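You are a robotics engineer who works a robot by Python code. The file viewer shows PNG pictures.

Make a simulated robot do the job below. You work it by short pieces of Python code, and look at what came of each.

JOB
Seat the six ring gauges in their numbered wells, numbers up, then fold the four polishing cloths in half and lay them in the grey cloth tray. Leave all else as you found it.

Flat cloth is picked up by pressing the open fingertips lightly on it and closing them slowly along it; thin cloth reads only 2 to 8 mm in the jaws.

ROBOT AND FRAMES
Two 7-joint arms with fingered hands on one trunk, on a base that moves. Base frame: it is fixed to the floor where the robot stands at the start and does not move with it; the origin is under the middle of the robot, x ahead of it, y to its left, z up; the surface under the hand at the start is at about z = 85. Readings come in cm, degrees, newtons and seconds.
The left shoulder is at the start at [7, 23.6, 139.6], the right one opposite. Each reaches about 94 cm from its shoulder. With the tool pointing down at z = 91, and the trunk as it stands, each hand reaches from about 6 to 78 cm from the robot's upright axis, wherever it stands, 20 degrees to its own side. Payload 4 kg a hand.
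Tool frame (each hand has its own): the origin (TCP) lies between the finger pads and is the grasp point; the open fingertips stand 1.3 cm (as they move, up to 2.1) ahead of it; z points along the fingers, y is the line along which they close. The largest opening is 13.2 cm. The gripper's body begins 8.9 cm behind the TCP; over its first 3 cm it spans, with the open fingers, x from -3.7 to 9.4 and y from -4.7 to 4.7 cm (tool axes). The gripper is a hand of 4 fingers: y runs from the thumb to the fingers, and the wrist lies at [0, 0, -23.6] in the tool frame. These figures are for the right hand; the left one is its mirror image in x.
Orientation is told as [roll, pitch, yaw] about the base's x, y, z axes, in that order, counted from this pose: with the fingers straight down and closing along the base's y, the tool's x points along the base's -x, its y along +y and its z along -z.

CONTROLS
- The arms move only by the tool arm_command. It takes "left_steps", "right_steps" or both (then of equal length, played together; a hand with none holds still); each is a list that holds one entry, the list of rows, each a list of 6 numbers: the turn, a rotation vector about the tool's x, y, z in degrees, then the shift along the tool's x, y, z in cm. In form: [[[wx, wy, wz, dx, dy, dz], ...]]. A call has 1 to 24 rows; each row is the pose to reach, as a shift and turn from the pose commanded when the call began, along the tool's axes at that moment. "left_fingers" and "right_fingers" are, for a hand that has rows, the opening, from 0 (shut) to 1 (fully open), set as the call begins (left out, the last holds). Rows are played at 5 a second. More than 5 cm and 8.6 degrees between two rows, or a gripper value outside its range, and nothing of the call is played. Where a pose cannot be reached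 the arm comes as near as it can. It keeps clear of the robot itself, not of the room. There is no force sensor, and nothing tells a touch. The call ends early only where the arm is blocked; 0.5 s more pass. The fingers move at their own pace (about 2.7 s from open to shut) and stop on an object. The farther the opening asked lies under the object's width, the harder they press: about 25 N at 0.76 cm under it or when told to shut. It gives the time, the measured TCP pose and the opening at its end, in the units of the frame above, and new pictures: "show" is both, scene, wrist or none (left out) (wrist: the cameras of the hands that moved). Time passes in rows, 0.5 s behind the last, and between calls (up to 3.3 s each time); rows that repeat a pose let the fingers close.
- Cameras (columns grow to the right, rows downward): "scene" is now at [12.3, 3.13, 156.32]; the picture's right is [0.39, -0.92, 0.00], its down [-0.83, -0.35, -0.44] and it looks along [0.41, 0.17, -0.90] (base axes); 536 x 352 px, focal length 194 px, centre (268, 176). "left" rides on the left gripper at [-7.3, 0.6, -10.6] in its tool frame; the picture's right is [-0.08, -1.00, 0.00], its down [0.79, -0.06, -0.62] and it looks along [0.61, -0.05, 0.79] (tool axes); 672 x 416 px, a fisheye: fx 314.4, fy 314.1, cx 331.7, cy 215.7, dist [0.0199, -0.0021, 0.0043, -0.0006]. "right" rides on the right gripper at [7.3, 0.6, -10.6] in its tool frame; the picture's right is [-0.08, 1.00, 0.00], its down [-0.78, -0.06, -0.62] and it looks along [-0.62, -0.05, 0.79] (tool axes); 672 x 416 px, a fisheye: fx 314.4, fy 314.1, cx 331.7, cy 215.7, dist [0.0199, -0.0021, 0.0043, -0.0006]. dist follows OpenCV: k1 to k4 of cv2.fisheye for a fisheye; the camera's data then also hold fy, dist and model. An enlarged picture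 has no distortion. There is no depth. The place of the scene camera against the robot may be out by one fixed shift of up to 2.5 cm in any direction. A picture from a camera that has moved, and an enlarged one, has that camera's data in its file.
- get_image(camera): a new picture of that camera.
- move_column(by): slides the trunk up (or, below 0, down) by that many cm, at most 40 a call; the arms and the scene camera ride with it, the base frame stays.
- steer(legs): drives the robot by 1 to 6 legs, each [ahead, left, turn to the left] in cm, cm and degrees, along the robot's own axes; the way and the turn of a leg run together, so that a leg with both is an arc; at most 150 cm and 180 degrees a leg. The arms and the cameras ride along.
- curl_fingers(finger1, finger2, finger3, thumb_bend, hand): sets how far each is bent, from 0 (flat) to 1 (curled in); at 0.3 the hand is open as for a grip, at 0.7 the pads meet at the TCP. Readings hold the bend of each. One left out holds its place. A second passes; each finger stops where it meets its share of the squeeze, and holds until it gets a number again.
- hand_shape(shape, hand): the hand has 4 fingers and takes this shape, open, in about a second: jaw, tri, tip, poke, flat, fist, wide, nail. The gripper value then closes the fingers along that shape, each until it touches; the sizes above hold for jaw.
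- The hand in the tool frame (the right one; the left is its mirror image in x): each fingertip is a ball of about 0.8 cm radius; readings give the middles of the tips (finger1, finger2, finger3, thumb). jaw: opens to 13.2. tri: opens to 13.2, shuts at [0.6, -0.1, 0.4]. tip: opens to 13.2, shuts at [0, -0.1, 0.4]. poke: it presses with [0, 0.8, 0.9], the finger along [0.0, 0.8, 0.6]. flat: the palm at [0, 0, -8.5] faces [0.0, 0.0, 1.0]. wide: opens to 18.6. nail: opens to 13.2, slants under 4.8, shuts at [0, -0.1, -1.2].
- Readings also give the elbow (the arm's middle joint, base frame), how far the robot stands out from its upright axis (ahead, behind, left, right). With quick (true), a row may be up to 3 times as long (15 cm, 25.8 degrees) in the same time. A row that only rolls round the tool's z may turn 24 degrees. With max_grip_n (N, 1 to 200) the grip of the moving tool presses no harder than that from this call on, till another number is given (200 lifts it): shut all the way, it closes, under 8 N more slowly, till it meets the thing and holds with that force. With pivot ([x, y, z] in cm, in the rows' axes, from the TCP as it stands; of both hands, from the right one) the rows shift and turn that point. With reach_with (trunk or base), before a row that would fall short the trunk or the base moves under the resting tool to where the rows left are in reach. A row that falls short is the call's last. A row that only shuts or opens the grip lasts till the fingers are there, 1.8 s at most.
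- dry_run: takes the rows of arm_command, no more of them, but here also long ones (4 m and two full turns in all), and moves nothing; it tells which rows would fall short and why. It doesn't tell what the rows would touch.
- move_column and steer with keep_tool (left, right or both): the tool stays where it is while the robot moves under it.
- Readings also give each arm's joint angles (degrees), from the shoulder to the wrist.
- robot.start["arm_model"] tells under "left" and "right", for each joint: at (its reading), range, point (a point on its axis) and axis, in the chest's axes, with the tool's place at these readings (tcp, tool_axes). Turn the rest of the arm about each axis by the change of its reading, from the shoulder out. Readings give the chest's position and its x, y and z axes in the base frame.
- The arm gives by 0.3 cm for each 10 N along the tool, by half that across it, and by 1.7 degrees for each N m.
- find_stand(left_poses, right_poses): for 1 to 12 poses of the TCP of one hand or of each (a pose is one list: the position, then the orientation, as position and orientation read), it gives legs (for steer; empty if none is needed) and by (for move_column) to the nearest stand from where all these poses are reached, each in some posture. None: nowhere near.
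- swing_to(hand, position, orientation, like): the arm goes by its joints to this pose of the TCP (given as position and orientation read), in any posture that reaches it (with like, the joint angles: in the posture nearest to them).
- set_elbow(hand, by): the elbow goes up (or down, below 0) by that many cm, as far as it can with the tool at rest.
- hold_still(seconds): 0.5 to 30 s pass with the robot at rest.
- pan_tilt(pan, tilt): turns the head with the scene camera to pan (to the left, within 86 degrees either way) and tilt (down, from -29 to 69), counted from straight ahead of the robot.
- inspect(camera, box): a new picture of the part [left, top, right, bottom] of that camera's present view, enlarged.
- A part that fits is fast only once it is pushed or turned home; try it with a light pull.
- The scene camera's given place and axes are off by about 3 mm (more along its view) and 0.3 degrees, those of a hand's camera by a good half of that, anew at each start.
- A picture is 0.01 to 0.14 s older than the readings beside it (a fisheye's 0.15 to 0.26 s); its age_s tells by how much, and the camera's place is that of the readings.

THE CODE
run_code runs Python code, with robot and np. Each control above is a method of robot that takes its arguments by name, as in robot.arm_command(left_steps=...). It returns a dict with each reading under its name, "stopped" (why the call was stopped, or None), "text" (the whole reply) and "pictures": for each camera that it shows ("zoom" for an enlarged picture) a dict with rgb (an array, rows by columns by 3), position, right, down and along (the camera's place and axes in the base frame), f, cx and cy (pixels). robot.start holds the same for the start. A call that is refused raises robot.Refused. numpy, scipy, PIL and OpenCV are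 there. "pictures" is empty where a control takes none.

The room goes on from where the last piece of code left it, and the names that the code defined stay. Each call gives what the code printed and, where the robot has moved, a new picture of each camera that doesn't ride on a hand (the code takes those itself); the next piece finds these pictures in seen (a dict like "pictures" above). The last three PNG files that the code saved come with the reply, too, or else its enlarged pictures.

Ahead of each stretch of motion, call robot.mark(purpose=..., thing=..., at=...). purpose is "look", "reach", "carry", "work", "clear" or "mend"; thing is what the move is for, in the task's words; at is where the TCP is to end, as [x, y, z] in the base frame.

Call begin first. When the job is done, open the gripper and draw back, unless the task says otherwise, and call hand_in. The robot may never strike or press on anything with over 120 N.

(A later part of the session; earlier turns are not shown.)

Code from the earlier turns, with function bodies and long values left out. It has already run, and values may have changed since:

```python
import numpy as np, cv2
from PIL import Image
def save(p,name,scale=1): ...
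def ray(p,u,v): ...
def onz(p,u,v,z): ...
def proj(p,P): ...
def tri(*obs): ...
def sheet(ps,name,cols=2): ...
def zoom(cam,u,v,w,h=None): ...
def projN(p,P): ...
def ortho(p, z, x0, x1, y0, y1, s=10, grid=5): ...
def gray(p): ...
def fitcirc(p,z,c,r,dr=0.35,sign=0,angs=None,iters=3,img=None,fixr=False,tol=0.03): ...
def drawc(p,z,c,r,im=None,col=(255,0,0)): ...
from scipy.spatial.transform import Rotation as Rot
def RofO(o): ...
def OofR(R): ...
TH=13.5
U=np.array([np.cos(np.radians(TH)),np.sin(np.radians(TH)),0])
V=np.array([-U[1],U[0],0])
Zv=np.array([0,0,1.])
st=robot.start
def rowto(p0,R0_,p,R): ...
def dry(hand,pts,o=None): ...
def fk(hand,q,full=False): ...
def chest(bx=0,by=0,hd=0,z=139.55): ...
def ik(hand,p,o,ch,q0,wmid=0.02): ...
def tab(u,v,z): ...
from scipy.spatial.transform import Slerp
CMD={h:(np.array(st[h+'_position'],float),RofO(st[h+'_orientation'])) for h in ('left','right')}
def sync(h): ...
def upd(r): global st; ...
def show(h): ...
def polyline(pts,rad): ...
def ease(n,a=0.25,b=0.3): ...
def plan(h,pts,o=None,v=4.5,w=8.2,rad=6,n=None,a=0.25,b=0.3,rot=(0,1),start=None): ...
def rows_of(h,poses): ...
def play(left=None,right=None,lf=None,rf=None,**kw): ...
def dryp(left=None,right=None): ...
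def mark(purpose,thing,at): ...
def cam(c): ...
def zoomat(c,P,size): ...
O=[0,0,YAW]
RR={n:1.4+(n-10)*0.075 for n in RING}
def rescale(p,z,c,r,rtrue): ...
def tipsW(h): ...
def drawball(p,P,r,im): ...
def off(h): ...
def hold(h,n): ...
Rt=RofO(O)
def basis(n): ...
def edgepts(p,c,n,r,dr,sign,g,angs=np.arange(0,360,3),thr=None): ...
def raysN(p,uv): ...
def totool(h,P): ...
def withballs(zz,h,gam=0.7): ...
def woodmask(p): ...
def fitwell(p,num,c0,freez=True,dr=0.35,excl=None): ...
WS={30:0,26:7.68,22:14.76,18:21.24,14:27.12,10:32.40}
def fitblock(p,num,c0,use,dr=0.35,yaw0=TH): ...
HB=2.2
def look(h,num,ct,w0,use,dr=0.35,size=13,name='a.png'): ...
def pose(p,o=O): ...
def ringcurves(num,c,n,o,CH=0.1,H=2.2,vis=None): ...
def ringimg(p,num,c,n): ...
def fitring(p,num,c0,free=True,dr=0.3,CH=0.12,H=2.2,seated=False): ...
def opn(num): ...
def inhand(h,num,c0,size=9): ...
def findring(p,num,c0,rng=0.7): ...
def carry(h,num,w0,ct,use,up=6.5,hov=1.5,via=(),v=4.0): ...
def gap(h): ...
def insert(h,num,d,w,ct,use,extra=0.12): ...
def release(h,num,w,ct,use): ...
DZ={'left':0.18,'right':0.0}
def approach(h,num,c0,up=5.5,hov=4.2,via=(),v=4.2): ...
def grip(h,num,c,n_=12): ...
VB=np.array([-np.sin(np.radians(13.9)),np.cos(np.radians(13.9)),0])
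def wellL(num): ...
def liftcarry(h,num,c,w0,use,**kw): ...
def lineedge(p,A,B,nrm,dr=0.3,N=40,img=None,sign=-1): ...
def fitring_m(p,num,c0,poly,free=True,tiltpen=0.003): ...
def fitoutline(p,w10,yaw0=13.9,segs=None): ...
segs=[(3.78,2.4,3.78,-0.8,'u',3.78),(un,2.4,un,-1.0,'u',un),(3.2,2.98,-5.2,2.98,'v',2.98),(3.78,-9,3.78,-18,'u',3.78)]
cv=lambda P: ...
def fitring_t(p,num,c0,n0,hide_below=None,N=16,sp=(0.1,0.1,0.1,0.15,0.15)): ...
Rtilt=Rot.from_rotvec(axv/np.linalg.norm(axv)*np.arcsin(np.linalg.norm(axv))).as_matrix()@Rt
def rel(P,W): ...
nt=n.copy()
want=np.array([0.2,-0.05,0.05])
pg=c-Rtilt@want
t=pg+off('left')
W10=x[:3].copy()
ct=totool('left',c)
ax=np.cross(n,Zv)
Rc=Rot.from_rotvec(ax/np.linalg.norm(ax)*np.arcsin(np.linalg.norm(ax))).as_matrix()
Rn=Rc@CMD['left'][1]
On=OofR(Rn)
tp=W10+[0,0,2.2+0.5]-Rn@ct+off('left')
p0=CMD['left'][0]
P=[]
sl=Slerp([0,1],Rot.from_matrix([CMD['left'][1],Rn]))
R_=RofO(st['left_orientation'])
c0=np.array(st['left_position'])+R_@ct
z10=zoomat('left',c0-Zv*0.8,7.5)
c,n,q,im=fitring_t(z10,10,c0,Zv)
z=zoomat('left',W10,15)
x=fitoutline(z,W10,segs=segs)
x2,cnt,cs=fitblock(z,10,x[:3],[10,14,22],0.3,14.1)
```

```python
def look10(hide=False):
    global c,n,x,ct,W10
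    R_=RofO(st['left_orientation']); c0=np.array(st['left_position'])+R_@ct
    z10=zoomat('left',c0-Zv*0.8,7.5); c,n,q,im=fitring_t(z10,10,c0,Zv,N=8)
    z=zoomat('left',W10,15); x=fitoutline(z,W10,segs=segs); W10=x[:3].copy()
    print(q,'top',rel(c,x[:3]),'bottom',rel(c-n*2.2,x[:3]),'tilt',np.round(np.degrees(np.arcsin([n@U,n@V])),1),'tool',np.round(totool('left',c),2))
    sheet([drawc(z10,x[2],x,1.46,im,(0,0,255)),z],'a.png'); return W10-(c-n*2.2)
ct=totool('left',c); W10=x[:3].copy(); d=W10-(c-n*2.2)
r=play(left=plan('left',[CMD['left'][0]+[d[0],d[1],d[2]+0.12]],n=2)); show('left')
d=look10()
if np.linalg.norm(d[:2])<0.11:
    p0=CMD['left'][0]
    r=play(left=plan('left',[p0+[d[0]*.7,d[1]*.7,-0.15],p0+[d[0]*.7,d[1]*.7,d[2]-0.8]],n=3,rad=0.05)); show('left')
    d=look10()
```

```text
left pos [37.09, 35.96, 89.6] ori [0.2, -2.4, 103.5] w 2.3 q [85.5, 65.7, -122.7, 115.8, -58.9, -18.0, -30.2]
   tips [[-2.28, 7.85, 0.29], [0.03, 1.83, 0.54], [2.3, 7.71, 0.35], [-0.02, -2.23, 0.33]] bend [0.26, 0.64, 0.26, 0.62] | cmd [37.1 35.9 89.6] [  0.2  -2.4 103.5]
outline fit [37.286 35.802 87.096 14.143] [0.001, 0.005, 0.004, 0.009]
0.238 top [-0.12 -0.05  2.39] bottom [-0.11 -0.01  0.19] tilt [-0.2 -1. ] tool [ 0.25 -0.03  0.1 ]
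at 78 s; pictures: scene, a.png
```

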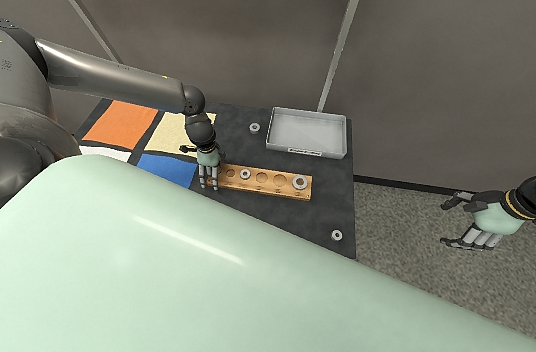

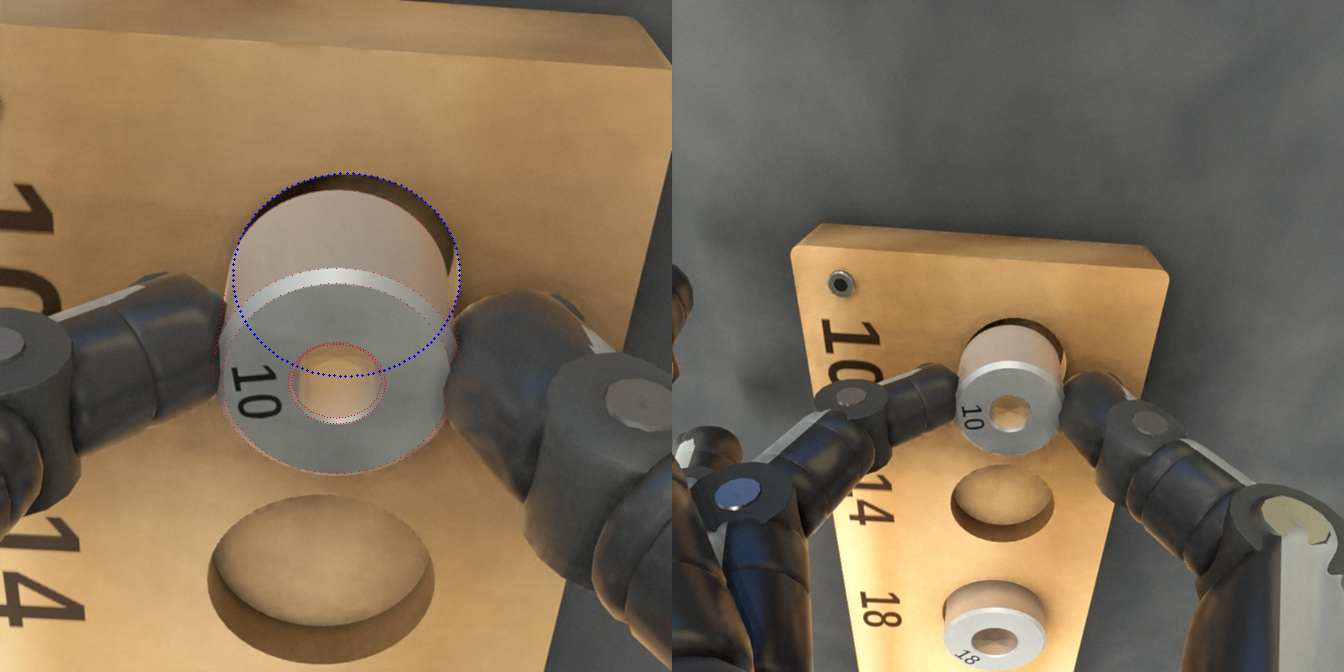

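```python
p0=CMD['left'][0]
r=play(left=[(p0+[d[0]*.85,d[1]*.85,zz],CMD['left'][1]) for zz in (-0.1,-0.4,-0.75,-1.0)]); show('left')
d=look10()
```

```text
left pos [37.14, 35.91, 88.68] ori [0.2, -2.4, 103.5] w 2.3 q [84.2, 64.9, -122.8, 114.5, -57.6, -18.3, -30.9]
   tips [[-2.28, 7.85, 0.29], [0.03, 1.83, 0.54], [2.3, 7.71, 0.35], [-0.02, -2.23, 0.33]] bend [0.26, 0.64, 0.26, 0.62] | cmd [37.19 35.93 88.6 ] [  0.2  -2.4 103.5]
outline fit [37.275 35.716 87.035 14.115] [0.001, 0.004, 0.003, 0.007]
0.198 top [ 0.  -0.5  1. ] bottom [-0.   -0.43 -1.2 ] tilt [ 0.2 -1.8] tool [ 0.74 -0.09  0.61]
at 79 s; pictures: scene, a.png
```

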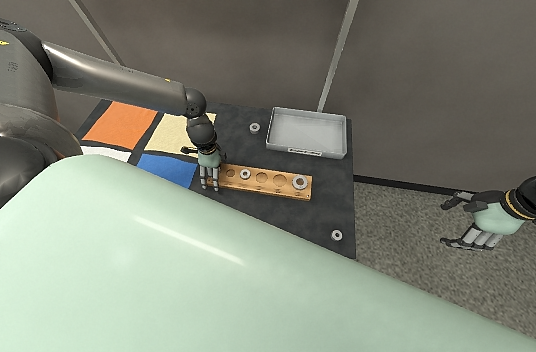

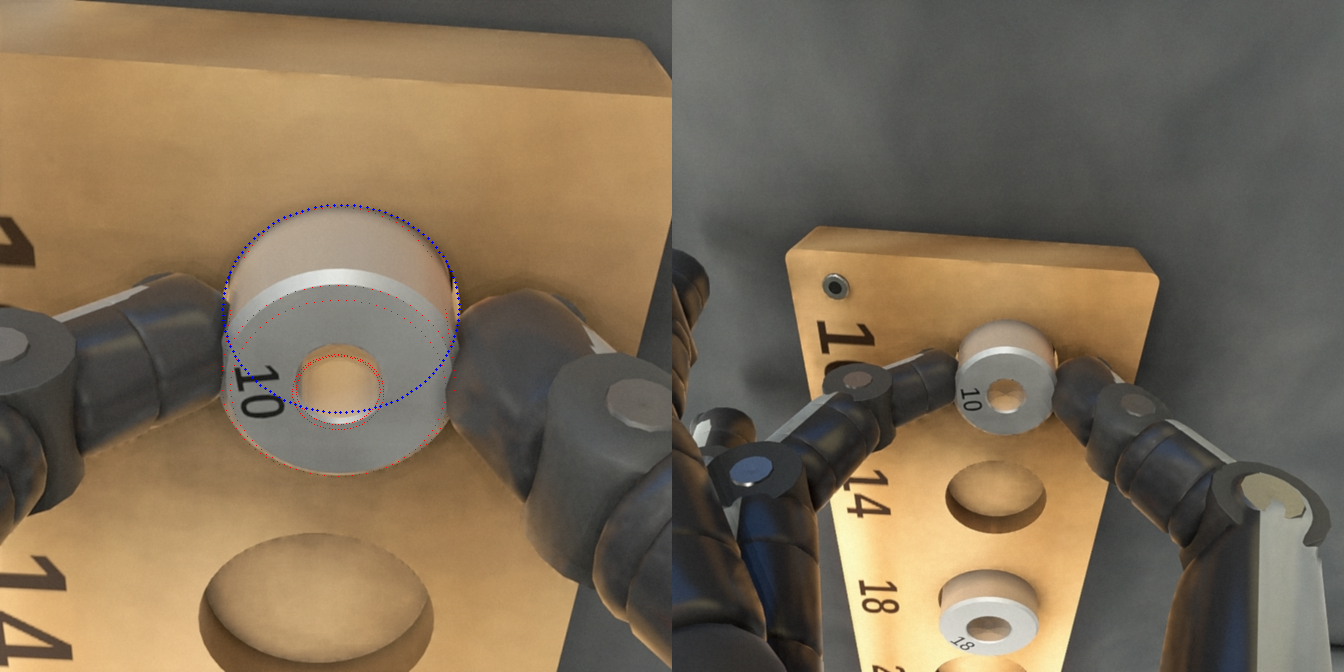

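```python
mark('clear','ring gauge 10',CMD['left'][0])
r=play(left=hold('left',1),lf=opn(14)); show('left')
z=zoomat('left',W10,15); x=fitoutline(z,W10,segs=segs); W10=x[:3].copy()
z10=zoomat('left',W10+[0,0,1],7.5)
c,n,q=fitring(z10,10,findring(z10,10,W10+[0,0,1.4],0.2),seated=True); print('top over block',rel(c,W10),np.degrees(n[:2]),q)
sheet([ringimg(z10,10,c,n),z],'a.png')
p0=CMD['left'][0]
pl=plan('left',[np.r_[p0[:2],95],(32,-13.3,94),(31.9,-13.3,91)],O,rad=4); pl+=plan('left',[(31.9,-13.3,86.8)],start=pl[-1]); dryp(left=pl)
```

```text
left pos [37.07, 35.92, 88.65] ori [0.3, -2.4, 103.5] w 5.99 q [84.2, 64.8, -122.9, 114.4, -57.5, -18.3, -30.9]
   tips [[-2.32, 10.11, -1.09], [-0.02, 4.09, 0.47], [2.31, 10.2, -1.14], [0.02, -3.74, 0.36]] bend [0.02, 0.51, 0.02, 0.53] | cmd [37.19 35.93 88.6 ] [  0.2  -2.4 103.5]
outline fit [37.231 35.722 87.237 14.126] [0.005, 0.004, 0.003, 0.005]
top over block [-0.03 -0.06  1.22] [-0.08774131  0.46109903] 0.207
18 rows: every row is in reach
left fingertips at the last pose, as now bent (base frame): [[21.4, -13.4, 87.9], [28.2, -14.2, 86.3], [22.5, -17.9, 88.0], [35.5, -12.4, 86.4]]
at 81 s; pictures: scene, a.png
```

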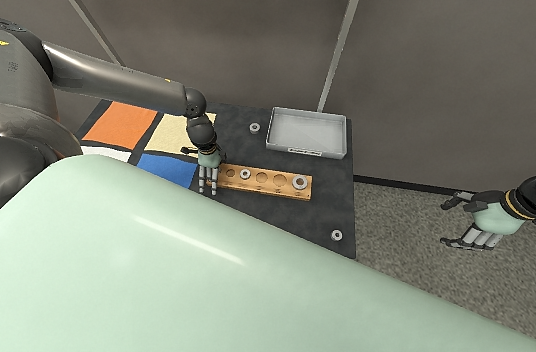

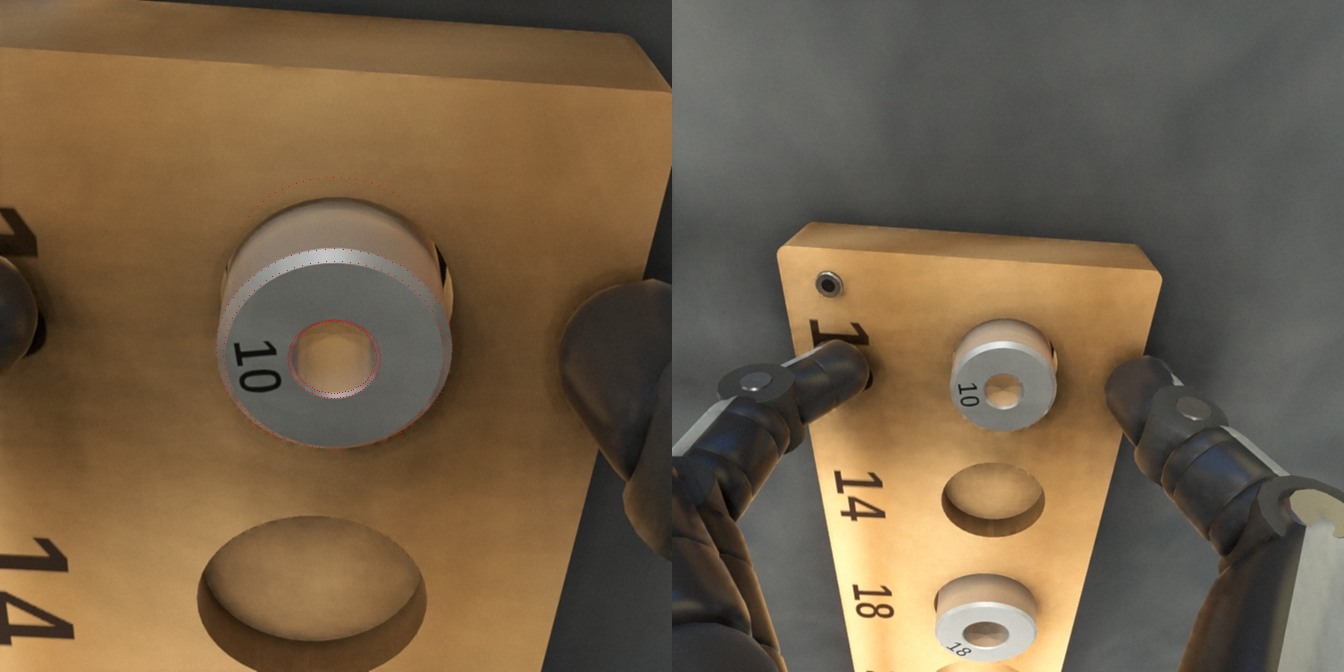

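```python
WANT=np.array([0.2,-0.08,-0.15])
def approach(h,num,c0,up=5.5,hov=4.2,via=(),v=4.4,tol=1.2):
    c0=np.array(c0,float); goff=-Rt@WANT
    mark('reach','ring gauge %d'%num,c0+goff)
    t=c0+goff+[0,0,hov]+off(h); p0=CMD[h][0]
    zt=max(p0[2]+up,t[2]+2.5)
    pts=[np.r_[p0[:2],zt]]+[np.array(x,float) for x in via]+[np.r_[t[:2],zt],t]
    r=play(**{h:plan(h,pts,O,v=v,rad=4,b=0.35,rot=(0.15,0.8)),h[0]+'f':opn(num)}); show(h)
    if r['stopped']: return None
    z=zoomat(h,c0,9); c,n,q=fitring(z,num,findring(z,num,c0,1.0)); i0=ringimg(z,num,c,n); print('hover',np.round(c,2),np.round(np.degrees(n[:2]),1),q)
    if np.linalg.norm(c-c0)>tol or np.abs(n[:2]).max()>0.04 or q<0.24:
        sheet([i0],'a.png'); print('check!'); return None
    t=c+goff+off(h)
    r=play(**{h:plan(h,[t+[0,0,2],t],v=2.0,rad=2)}); show(h)
    c,n,z=inhand(h,num,c); sheet([i0,ringimg(z,num,c,n)],'a.png')
    return c
c=approach('left',14,(31.85,-13.7,87.15),up=6)
```

```text
left pos [31.8, -13.54, 91.17] ori [0.1, -0.3, 103.7] w 5.1 q [79.7, -14.8, -112.7, 91.5, -70.3, -10.5, 30.2]
   tips [[-2.25, 10.31, -1.16], [-0.01, 3.35, 0.52], [2.32, 10.37, -1.18], [0.0, -3.6, 0.37]] bend [0.01, 0.54, 0.01, 0.54] | cmd [ 31.85 -13.51  91.15] [  0.    0.  103.5]
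hover [ 31.74 -13.78  87.16] [ 0.4 -0.1] 0.34
left pos [31.62, -13.54, 87.0] ori [0.1, -0.3, 103.7] w 5.1 q [75.3, -15.8, -116.8, 86.5, -66.6, -12.7, 26.7]
   tips [[-2.25, 10.31, -1.16], [-0.01, 3.35, 0.52], [2.32, 10.37, -1.18], [0.0, -3.6, 0.37]] bend [0.01, 0.54, 0.01, 0.54] | cmd [ 31.67 -13.57  86.99] [  0.    0.  103.5]
ring 14 [ 31.67 -13.82  86.84] tilt [0.5 0.2] 0.288 tool [0.28 0.02 0.16]
at 86 s; pictures: scene, a.png
```

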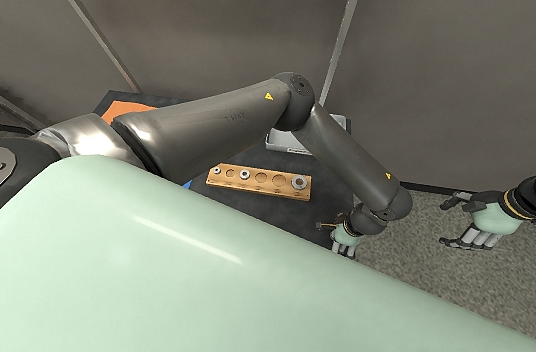

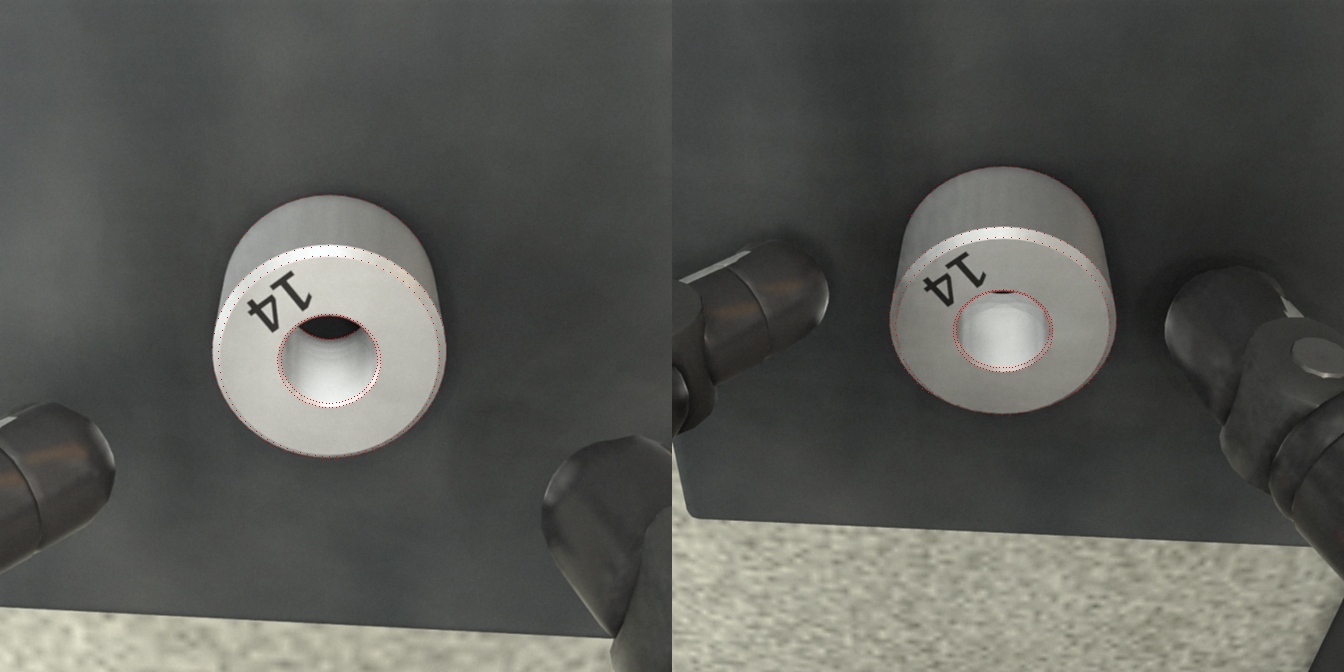

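```python
c,n,z=inhand('left',14,c); print(z['age_s'],z['position'])
c,n,z=inhand('left',14,c); print(z['age_s'],z['position'])
```

```text
ring 14 [ 31.67 -13.82  86.84] tilt [0.4 0.2] 0.287 tool [0.28 0.01 0.15]
0.173 [29.38 -6.63 97.64]
ring 14 [ 31.67 -13.82  86.84] tilt [0.4 0.2] 0.287 tool [0.28 0.01 0.15]
0.173 [29.38 -6.63 97.64]
at 86 s; pictures: 274_zoom.png, 276_zoom.png
```

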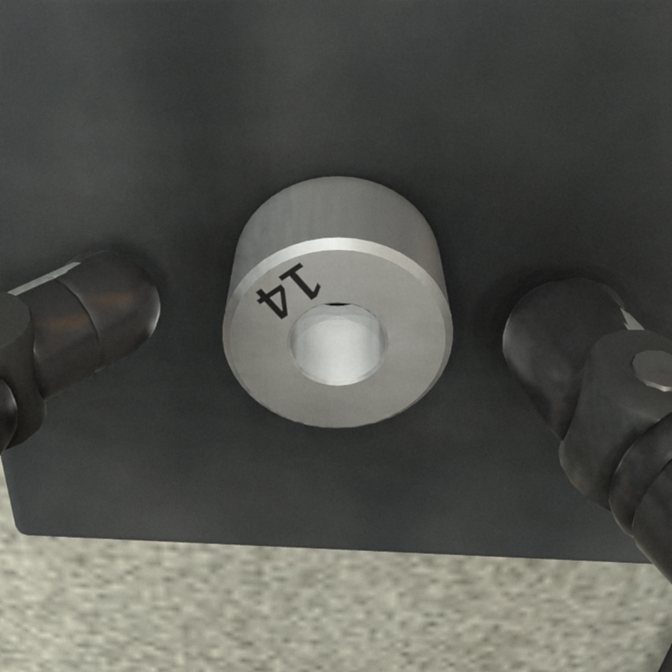

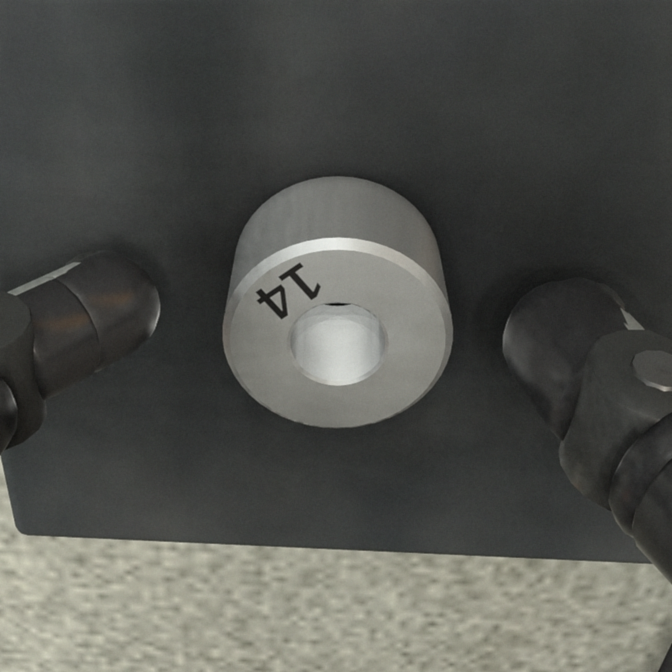

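```python
_plan=plan
def plan(h,pts,o=None,settle=1,**k):
    P=_plan(h,pts,o,**k); return P+[P[-1]]*settle
r=play(left=hold('left',8),lf=0,max_grip_n=14); show('left'); print('compression',2*RR[14]+1.6-gap('left'))
c,n,z=inhand('left',14,c+[0,0,0.3]); Image.fromarray(ringimg(z,14,c,n)).save('a.png')
```

```text
left pos [31.62, -13.55, 87.0] ori [0.1, -0.3, 103.7] w 2.78 q [75.3, -15.8, -116.8, 86.5, -66.6, -12.7, 26.7]
   tips [[-2.33, 7.74, 0.34], [-0.04, 2.05, 0.51], [2.39, 8.02, 0.25], [-0.02, -2.51, 0.29]] bend [0.26, 0.62, 0.25, 0.6] | cmd [ 31.67 -13.57  86.99] [  0.    0.  103.5]
compression 0.4400000000000004
ring 14 [ 31.75 -13.88  87.16] tilt [ 0.2 -0.2] 0.283 tool [ 0.35 -0.05 -0.16]
at 89 s; pictures: scene, a.png
```

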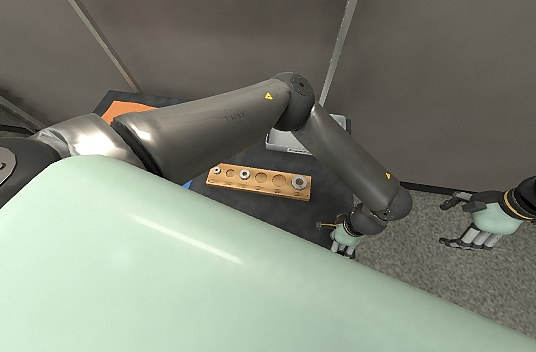

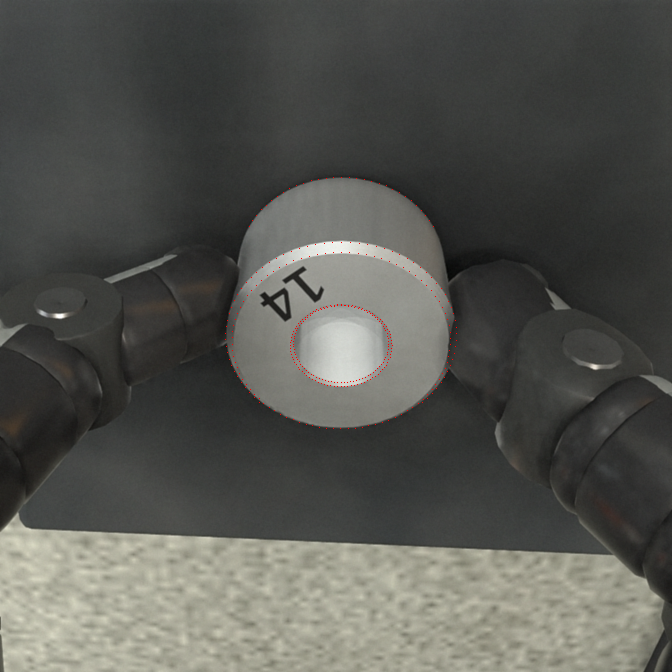

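```python
def carry2(h,num,c,w0,use,up=7,hov=1.0,via=(),v=4.0):
    ct=totool(h,c); seat=np.array(w0)-Rt@ct+[0,0,HB]
    mark('carry','ring gauge %d'%num,seat+[0,0,-0.5])
    t=seat+[0,0,hov]+off(h); p0,R_=CMD[h]
    P=[(p0+[0,0,zz],R_) for zz in (0.3,0.9,1.8)]
    zt=max(p0[2]+up,t[2]+3.5)
    P+=plan(h,[np.r_[p0[:2],zt]]+[np.array(x,float) for x in via]+[np.r_[t[:2],zt],t],v=v,rad=4.5,a=0.15,b=0.4,start=P[-1])
    r=play(**{h:P}); show(h); print('compression',round(2*RR[num]+1.6-gap(h),2))
    return look(h,num,ct,np.array(w0,float),use,dr=0.5,size=15)
d,w,ct,z=carry2('left',14,c,wellL(14),[14,22,26])
```

```text
left pos [38.43, 30.96, 90.26] ori [-0.1, 0.1, 103.7] w 2.78 q [87.5, 59.3, -124.2, 117.2, -57.1, -17.0, -23.1]
   tips [[-2.24, 7.7, 0.42], [-0.04, 2.05, 0.51], [2.19, 7.84, 0.4], [-0.02, -2.51, 0.29]] bend [0.27, 0.63, 0.27, 0.6] | cmd [38.42 30.94 90.24] [  0.    0.  103.5]
compression 0.44
ring [38.55 30.59 90.4 ] tilt [ 0.1 -0.4] 0.256 tool [ 0.39 -0.03 -0.14] | well [38.5  30.58 87.23 13.94] {14: 75, 22: 102, 26: 74} | bottom->well [-0.04 -0.03 -0.97]
at 94 s; pictures: scene, a.png
```

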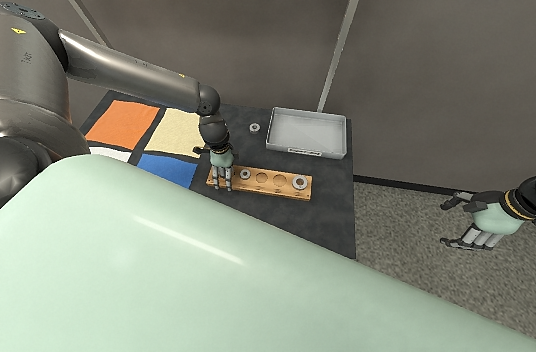

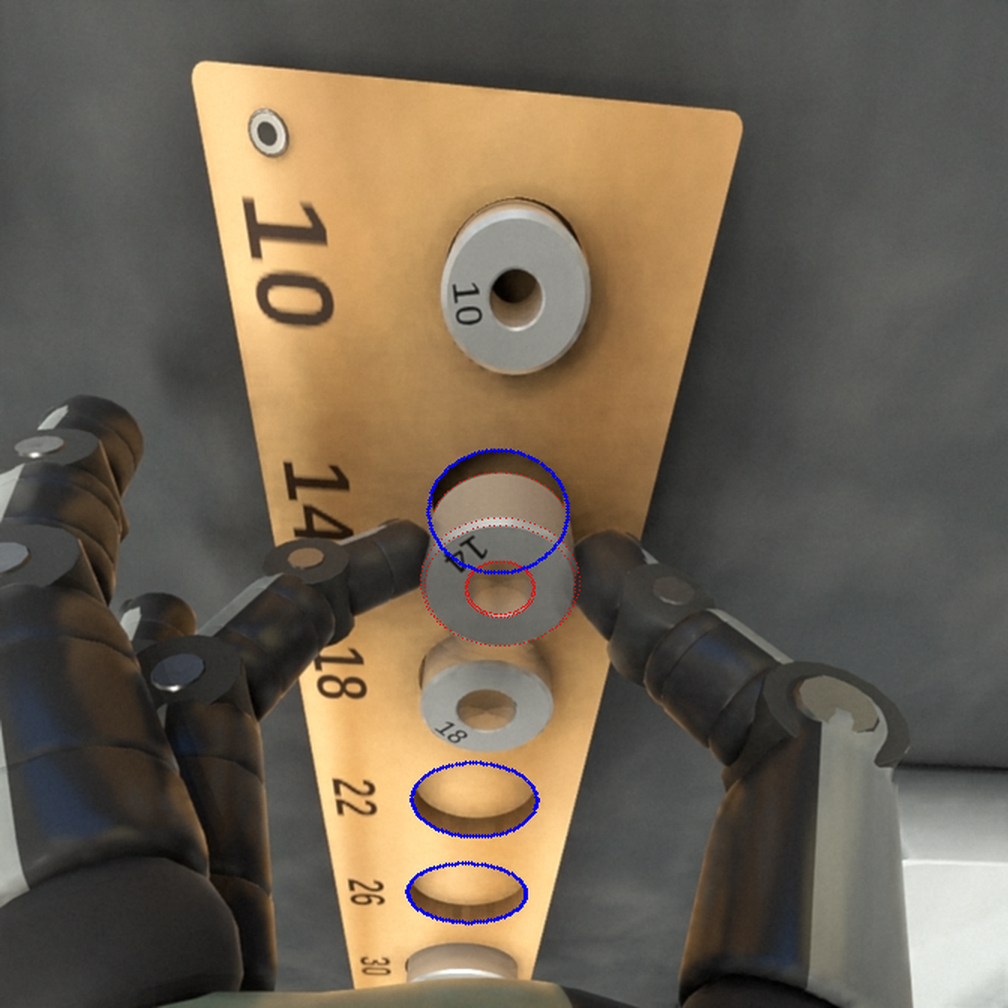

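```python
def insert(h,num,d,w,ct,use,extra=0.05):
    depth=min(0.8,HB+ct[2]-DZ[h]-1.3)
    p0=CMD[h][0]; t=p0+[d[0],d[1],d[2]-depth-extra]
    pl=plan(h,[p0+[d[0],d[1],d[2]*0.55],t],v=0.6,rad=0.3,a=0.1,b=0.5)
    z0=st[h+'_position'][2]
    r=play(**{h:pl}); show(h); went=st[h+'_position'][2]-z0
    z=zoomat(h,np.array(st[h+'_position']),15); x,cnt,cs=fitblock(z,num,w,use,0.3)
    c,n,q=fitring(z,num,np.array(st[h+'_position'])+RofO(st[h+'_orientation'])@ct,seated=True)
    print('asked',round(t[2]-p0[2],2),'went',round(went,2),'in by',round(d[2]-went,2),'| top over block',rel(c,x[:3]),'tilt',np.round(np.degrees(n[:2]),1),q)
    Image.fromarray(ringimg(z,num,c,n)).resize((1008,1008),Image.LANCZOS).save('a.png')
    return d[2]-went,x[:3]
def release(h,num,w,use,nxt):
    press=st[h+'_position'][2]-CMD[h][0][2]
    t=CMD[h][0]+[0,0,max(0,press-0.03)]
    mark('clear','ring gauge %d'%num,t)
    r=play(**{h:[(t,CMD[h][1])]*3,h[0]+'f':nxt}); show(h)
    z=zoomat(h,np.array(st[h+'_position']),15)
    x,cnt,cs=fitblock(z,num,w,use,0.3) if use else (np.r_[w,TH],{},{})
    z2=zoomat(h,x[:3]+[0,0,1],9)
    c,n,q=fitring(z2,num,findring(z2,num,x[:3]+[0,0,1.35],0.2),seated=True)
    print('ring top over block',rel(c,x[:3]),'tilt',np.round(np.degrees(n[:2]),1),q,cnt)
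    sheet([ringimg(z2,num,c,n),z],'a.png')
    return x[:3],c
depth,w=insert('left',14,d,w,ct,[22,26])
if depth>0.35: w,c=release('left',14,w,[22,26],opn(22))
```

```text
left pos [38.44, 30.9, 88.72] ori [-0.1, 0.1, 103.7] w 2.78 q [85.3, 58.3, -124.4, 115.2, -55.0, -17.8, -24.2]
   tips [[-2.24, 7.7, 0.42], [-0.04, 2.05, 0.51], [2.19, 7.84, 0.4], [-0.02, -2.51, 0.29]] bend [0.27, 0.63, 0.27, 0.6] | cmd [38.38 30.91 88.64] [  0.    0.  103.5]
asked -1.6 went -1.54 in by 0.57 | top over block [ 0.05 -0.11  1.66] tilt [0.3 0.4] 0.226
left pos [38.42, 30.88, 88.73] ori [-0.1, 0.1, 103.7] w 6.43 q [85.3, 58.3, -124.4, 115.2, -55.0, -17.8, -24.2]
   tips [[-2.35, 9.95, -0.91], [-0.02, 4.03, 0.53], [2.28, 9.75, -0.81], [-0.02, -4.25, 0.44]] bend [0.03, 0.5, 0.04, 0.51] | cmd [38.38 30.91 88.69] [  0.    0.  103.5]
ring top over block [ 0.08 -0.15  1.16] tilt [0.  0.4] 0.223 {22: 101, 26: 82}
at 98 s; pictures: scene, a.png
```

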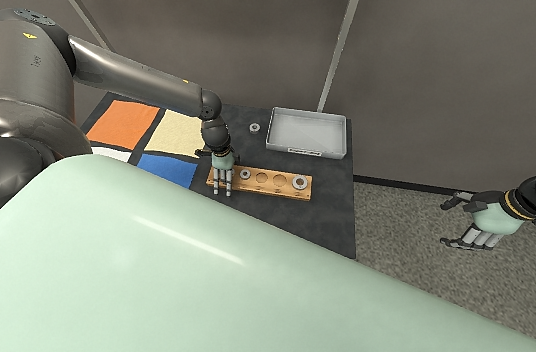

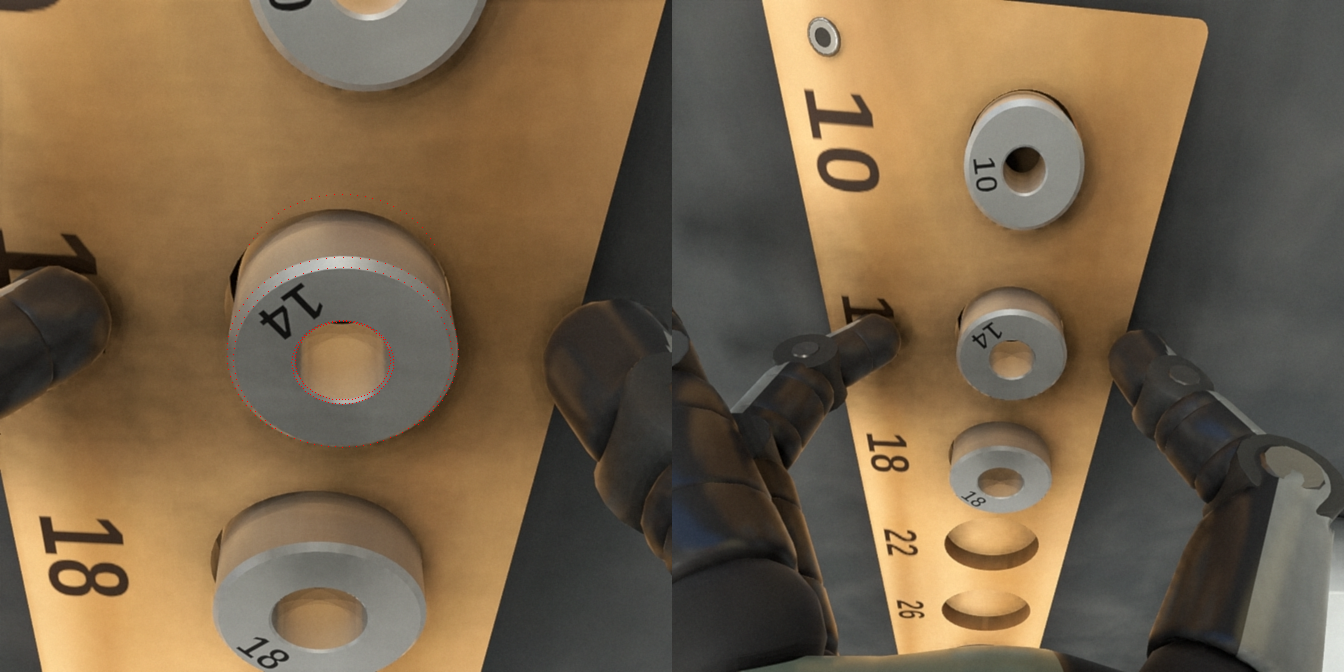

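```python
p0=CMD['left'][0]
pl=plan('left',[np.r_[p0[:2],94],(63.7,31.4,93.7),(63.7,31.4,91.2)],O,rad=4); pl+=plan('left',[(63.7,31.4,87)],start=pl[-1])
a={'left_steps':[rows_of('left',pl[:24])]}; txt=robot.dry_run(**a)['text']; print(txt)
if 'every row is in reach' in txt:
    c=approach('left',22,(63.75,31.3,87.15),up=5)
```

```text
every row is in reach
left fingertips at the last pose, as now bent (base frame): [[53.5, 31.3, 87.9], [59.8, 30.5, 86.5], [54.7, 26.9, 87.8], [67.8, 32.4, 86.6]]
left pos [63.62, 31.48, 91.13] ori [-0.1, 0.1, 103.7] w 6.43 q [85.9, 29.0, -121.3, 58.0, -58.9, 13.7, -42.5]
   tips [[-2.35, 9.95, -0.91], [-0.02, 4.03, 0.53], [2.27, 10.11, -1.08], [-0.02, -4.25, 0.44]] bend [0.03, 0.5, 0.02, 0.51] | cmd [63.59 31.51 91.16] [  0.    0.  103.5]
hover [63.43 31.7  87.11] [0.1 0.3] 0.368
left pos [63.31, 31.88, 86.96] ori [-0.1, 0.1, 103.7] w 6.43 q [81.0, 26.9, -122.0, 52.5, -55.3, 14.1, -44.0]
   tips [[-2.35, 9.95, -0.91], [-0.02, 4.03, 0.53], [2.29, 10.27, -1.2], [-0.02, -4.25, 0.44]] bend [0.03, 0.5, 0.01, 0.51] | cmd [63.27 31.9  86.99] [  0.    0.  103.5]
ring 22 [63.35 31.74 87.11] tilt [0.2 0.2] 0.359 tool [ 0.14 -0.01 -0.15]
at 102 s; pictures: scene, a.png
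```

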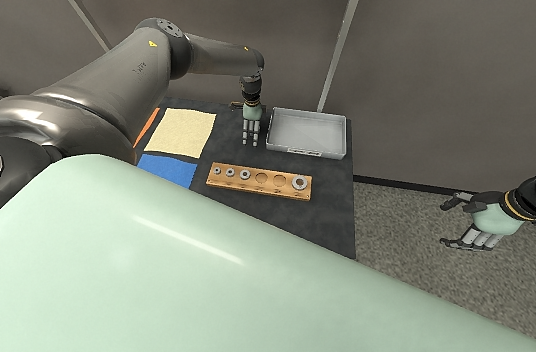

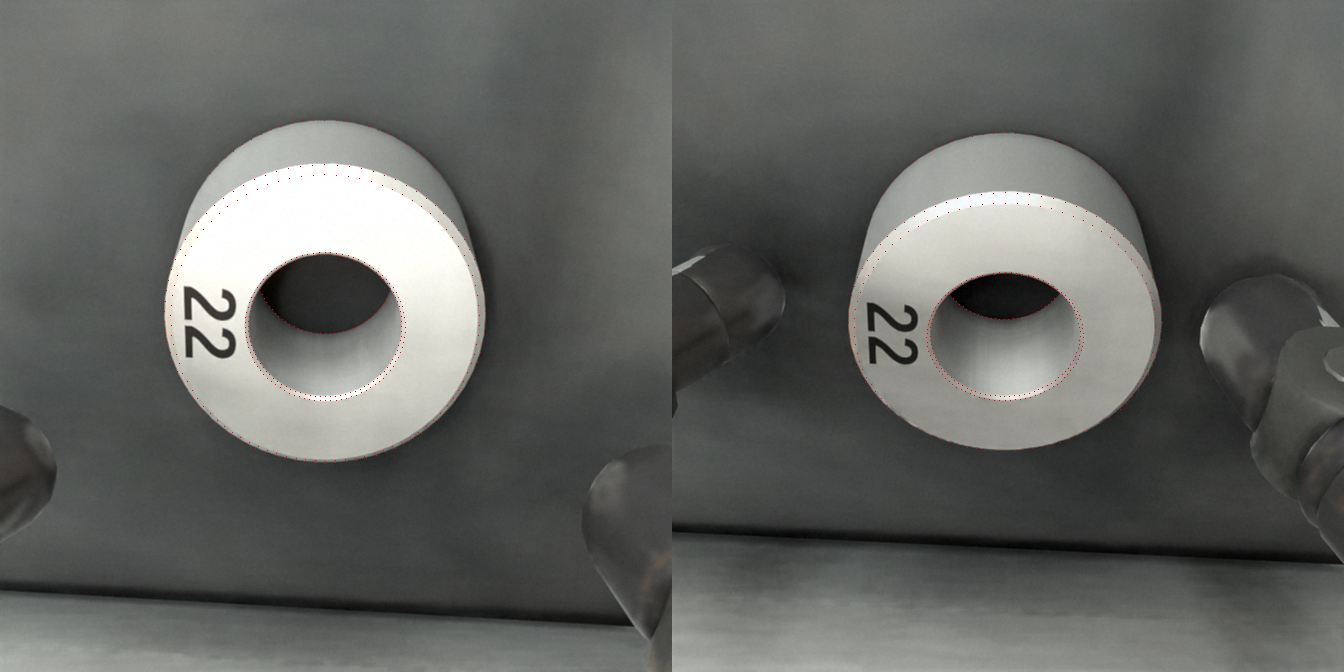

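```python
r=play(left=[(CMD['left'][0]+[0,0,-0.1],CMD['left'][1])]*10,lf=0,max_grip_n=20); show('left'); comp=2*RR[22]+1.6-gap('left'); print('compression',comp)
c,n,z=inhand('left',22,c)
if comp>0.33: d,w,ct,z=carry2('left',22,c,wellL(22),[22,26],up=6.5)
```

```text
left pos [63.34, 31.91, 86.88] ori [-0.1, 0.1, 103.7] w 3.97 q [80.9, 26.8, -122.0, 52.2, -55.2, 14.2, -44.0]
   tips [[-2.29, 8.71, 0.01], [0.0, 2.69, 0.52], [2.34, 7.77, 0.3], [-0.12, -2.97, 0.31]] bend [0.16, 0.59, 0.26, 0.57] | cmd [63.27 31.9  86.89] [  0.    0.  103.5]
compression 0.5399999999999991
ring 22 [63.37 31.74 87.08] tilt [-0.   0.1] 0.359 tool [ 0.17  0.02 -0.2 ]
left pos [41.33, 18.8, 90.21] ori [0.0, 0.0, 103.7] w 3.97 q [85.0, 38.6, -118.7, 112.9, -61.5, -15.7, -5.0]
   tips [[-2.29, 8.71, 0.01], [0.0, 2.69, 0.52], [2.34, 7.77, 0.3], [-0.12, -2.97, 0.31]] bend [0.16, 0.59, 0.26, 0.57] | cmd [41.38 18.79 90.21] [  0.    0.  103.5]
compression 0.54
ring [41.34 18.64 90.44] tilt [-0.4 -0.1] 0.29 tool [ 0.15  0.03 -0.23] | well [41.48 18.61 87.13 13.97] {22: 70, 26: 143} | bottom->well [ 0.12 -0.04 -1.11]
at 109 s; pictures: scene, a.png
```

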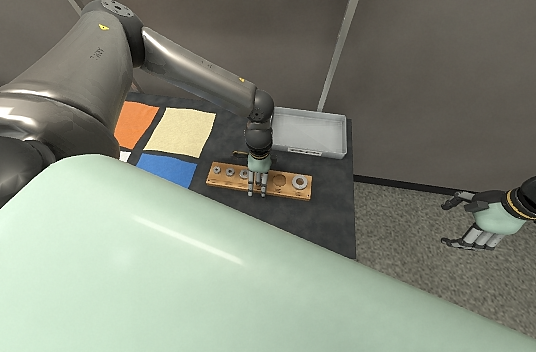

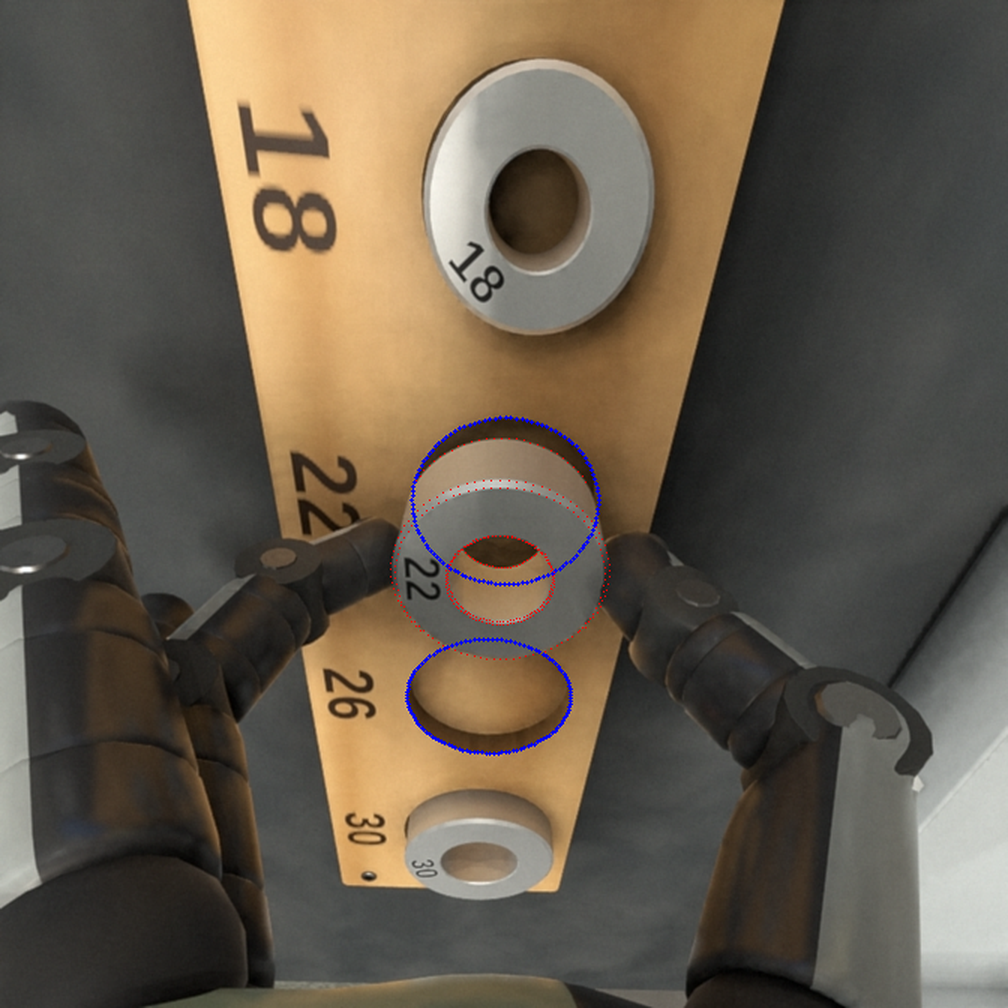

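```python
depth,w=insert('left',22,d,w,ct,[26])
if depth>0.3: w,c=release('left',22,w,[26],opn(26))
```

```text
left pos [41.49, 18.74, 88.68] ori [0.1, 0.0, 103.7] w 3.97 q [83.1, 37.9, -119.1, 110.6, -60.0, -16.4, -6.5]
   tips [[-2.29, 8.71, 0.01], [0.0, 2.69, 0.52], [2.34, 7.77, 0.3], [-0.12, -2.97, 0.31]] bend [0.16, 0.59, 0.26, 0.57] | cmd [41.5  18.75 88.56] [  0.    0.  103.5]
asked -1.65 went -1.53 in by 0.42 | top over block [-0.    0.01  1.75] tilt [0.1 0.2] 0.313
left pos [41.43, 18.73, 88.64] ori [0.1, 0.0, 103.7] w 7.29 q [83.1, 37.9, -119.2, 110.7, -59.9, -16.5, -6.5]
   tips [[-2.25, 10.15, -1.07], [-0.1, 4.6, 0.53], [2.23, 9.96, -0.85], [0.06, -4.42, 0.27]] bend [0.01, 0.47, 0.04, 0.49] | cmd [41.5  18.75 88.65] [  0.    0.  103.5]
ring top over block [ 0.03 -0.06  1.27] tilt [0.2 0.3] 0.276 {26: 156}
at 112 s; pictures: scene, a.png
```

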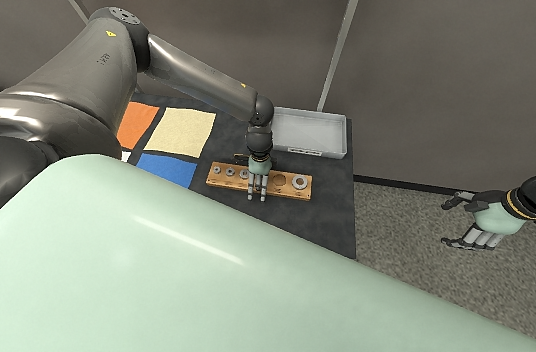

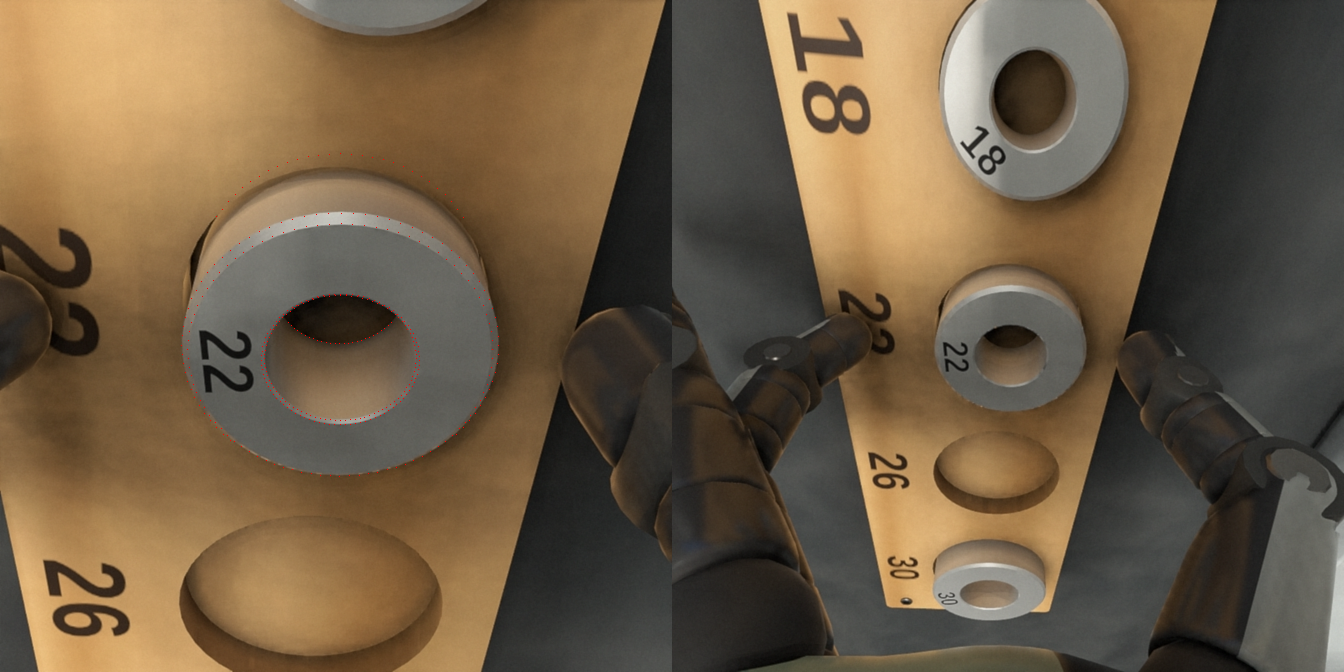

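```python
W26=w+VB*(WS[26]-WS[22]); print(W26,wellL(26))
p0=CMD['left'][0]
pl=plan('left',[np.r_[p0[:2],93.5],(22.9,34.1,93.5),(22.9,34.1,91.2)],O,rad=4,settle=0); pl+=plan('left',[(22.9,34.1,87)],start=pl[-1],settle=0)
pl+=plan('left',[(22.9,34.1,93.5),(43.1,11.8,93.5),(43.1,11.8,88.6)],start=pl[-1],settle=0)
idx=np.unique(np.round(np.linspace(0,len(pl)-1,24)).astype(int))
txt=robot.dry_run(left_steps=[rows_of('left',[pl[i] for i in idx])])['text']; print(txt)
if 'every row is in reach' in txt:
    c=approach('left',26,(22.9,34.0,87.15),up=4.8)
```

```text
[43.19271535 11.70409851 87.16128577] [43.17224794 11.75781295 87.20268237]
every row is in reach
left fingertips at the last pose, as now bent (base frame): [[32.6, 11.7, 89.7], [38.6, 10.7, 88.1], [34.0, 7.3, 89.5], [47.4, 12.8, 88.3]]
left pos [22.81, 34.26, 91.19] ori [-0.2, 0.1, 103.8] w 6.97 q [79.6, 83.4, -126.4, 137.4, -54.8, -33.5, -32.8]
   tips [[-2.32, 10.25, -1.18], [0.01, 4.22, 0.48], [2.23, 9.96, -0.85], [0.03, -4.53, 0.35]] bend [0.01, 0.49, 0.04, 0.49] | cmd [22.85 34.2  91.21] [  0.    0.  103.5]
hover [22.72 33.95 87.15] [0.1 0.1] 0.371
left pos [22.6, 34.14, 87.0] ori [0.0, 0.0, 103.4] w 6.97 q [67.7, 79.4, -121.8, 131.4, -46.5, -35.8, -38.0]
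   tips [[-2.32, 10.25, -1.18], [0.01, 4.22, 0.48], [2.23, 9.96, -0.85], [0.03, -4.53, 0.35]] bend [0.01, 0.49, 0.04, 0.49] | cmd [22.63 34.07 87.02] [  0.    0.  103.5]
ring 26 [22.79 33.96 87.18] tilt [0.1 0.1] 0.363 tool [ 0.22 -0.14 -0.18]
at 116 s; pictures: scene, a.png
```

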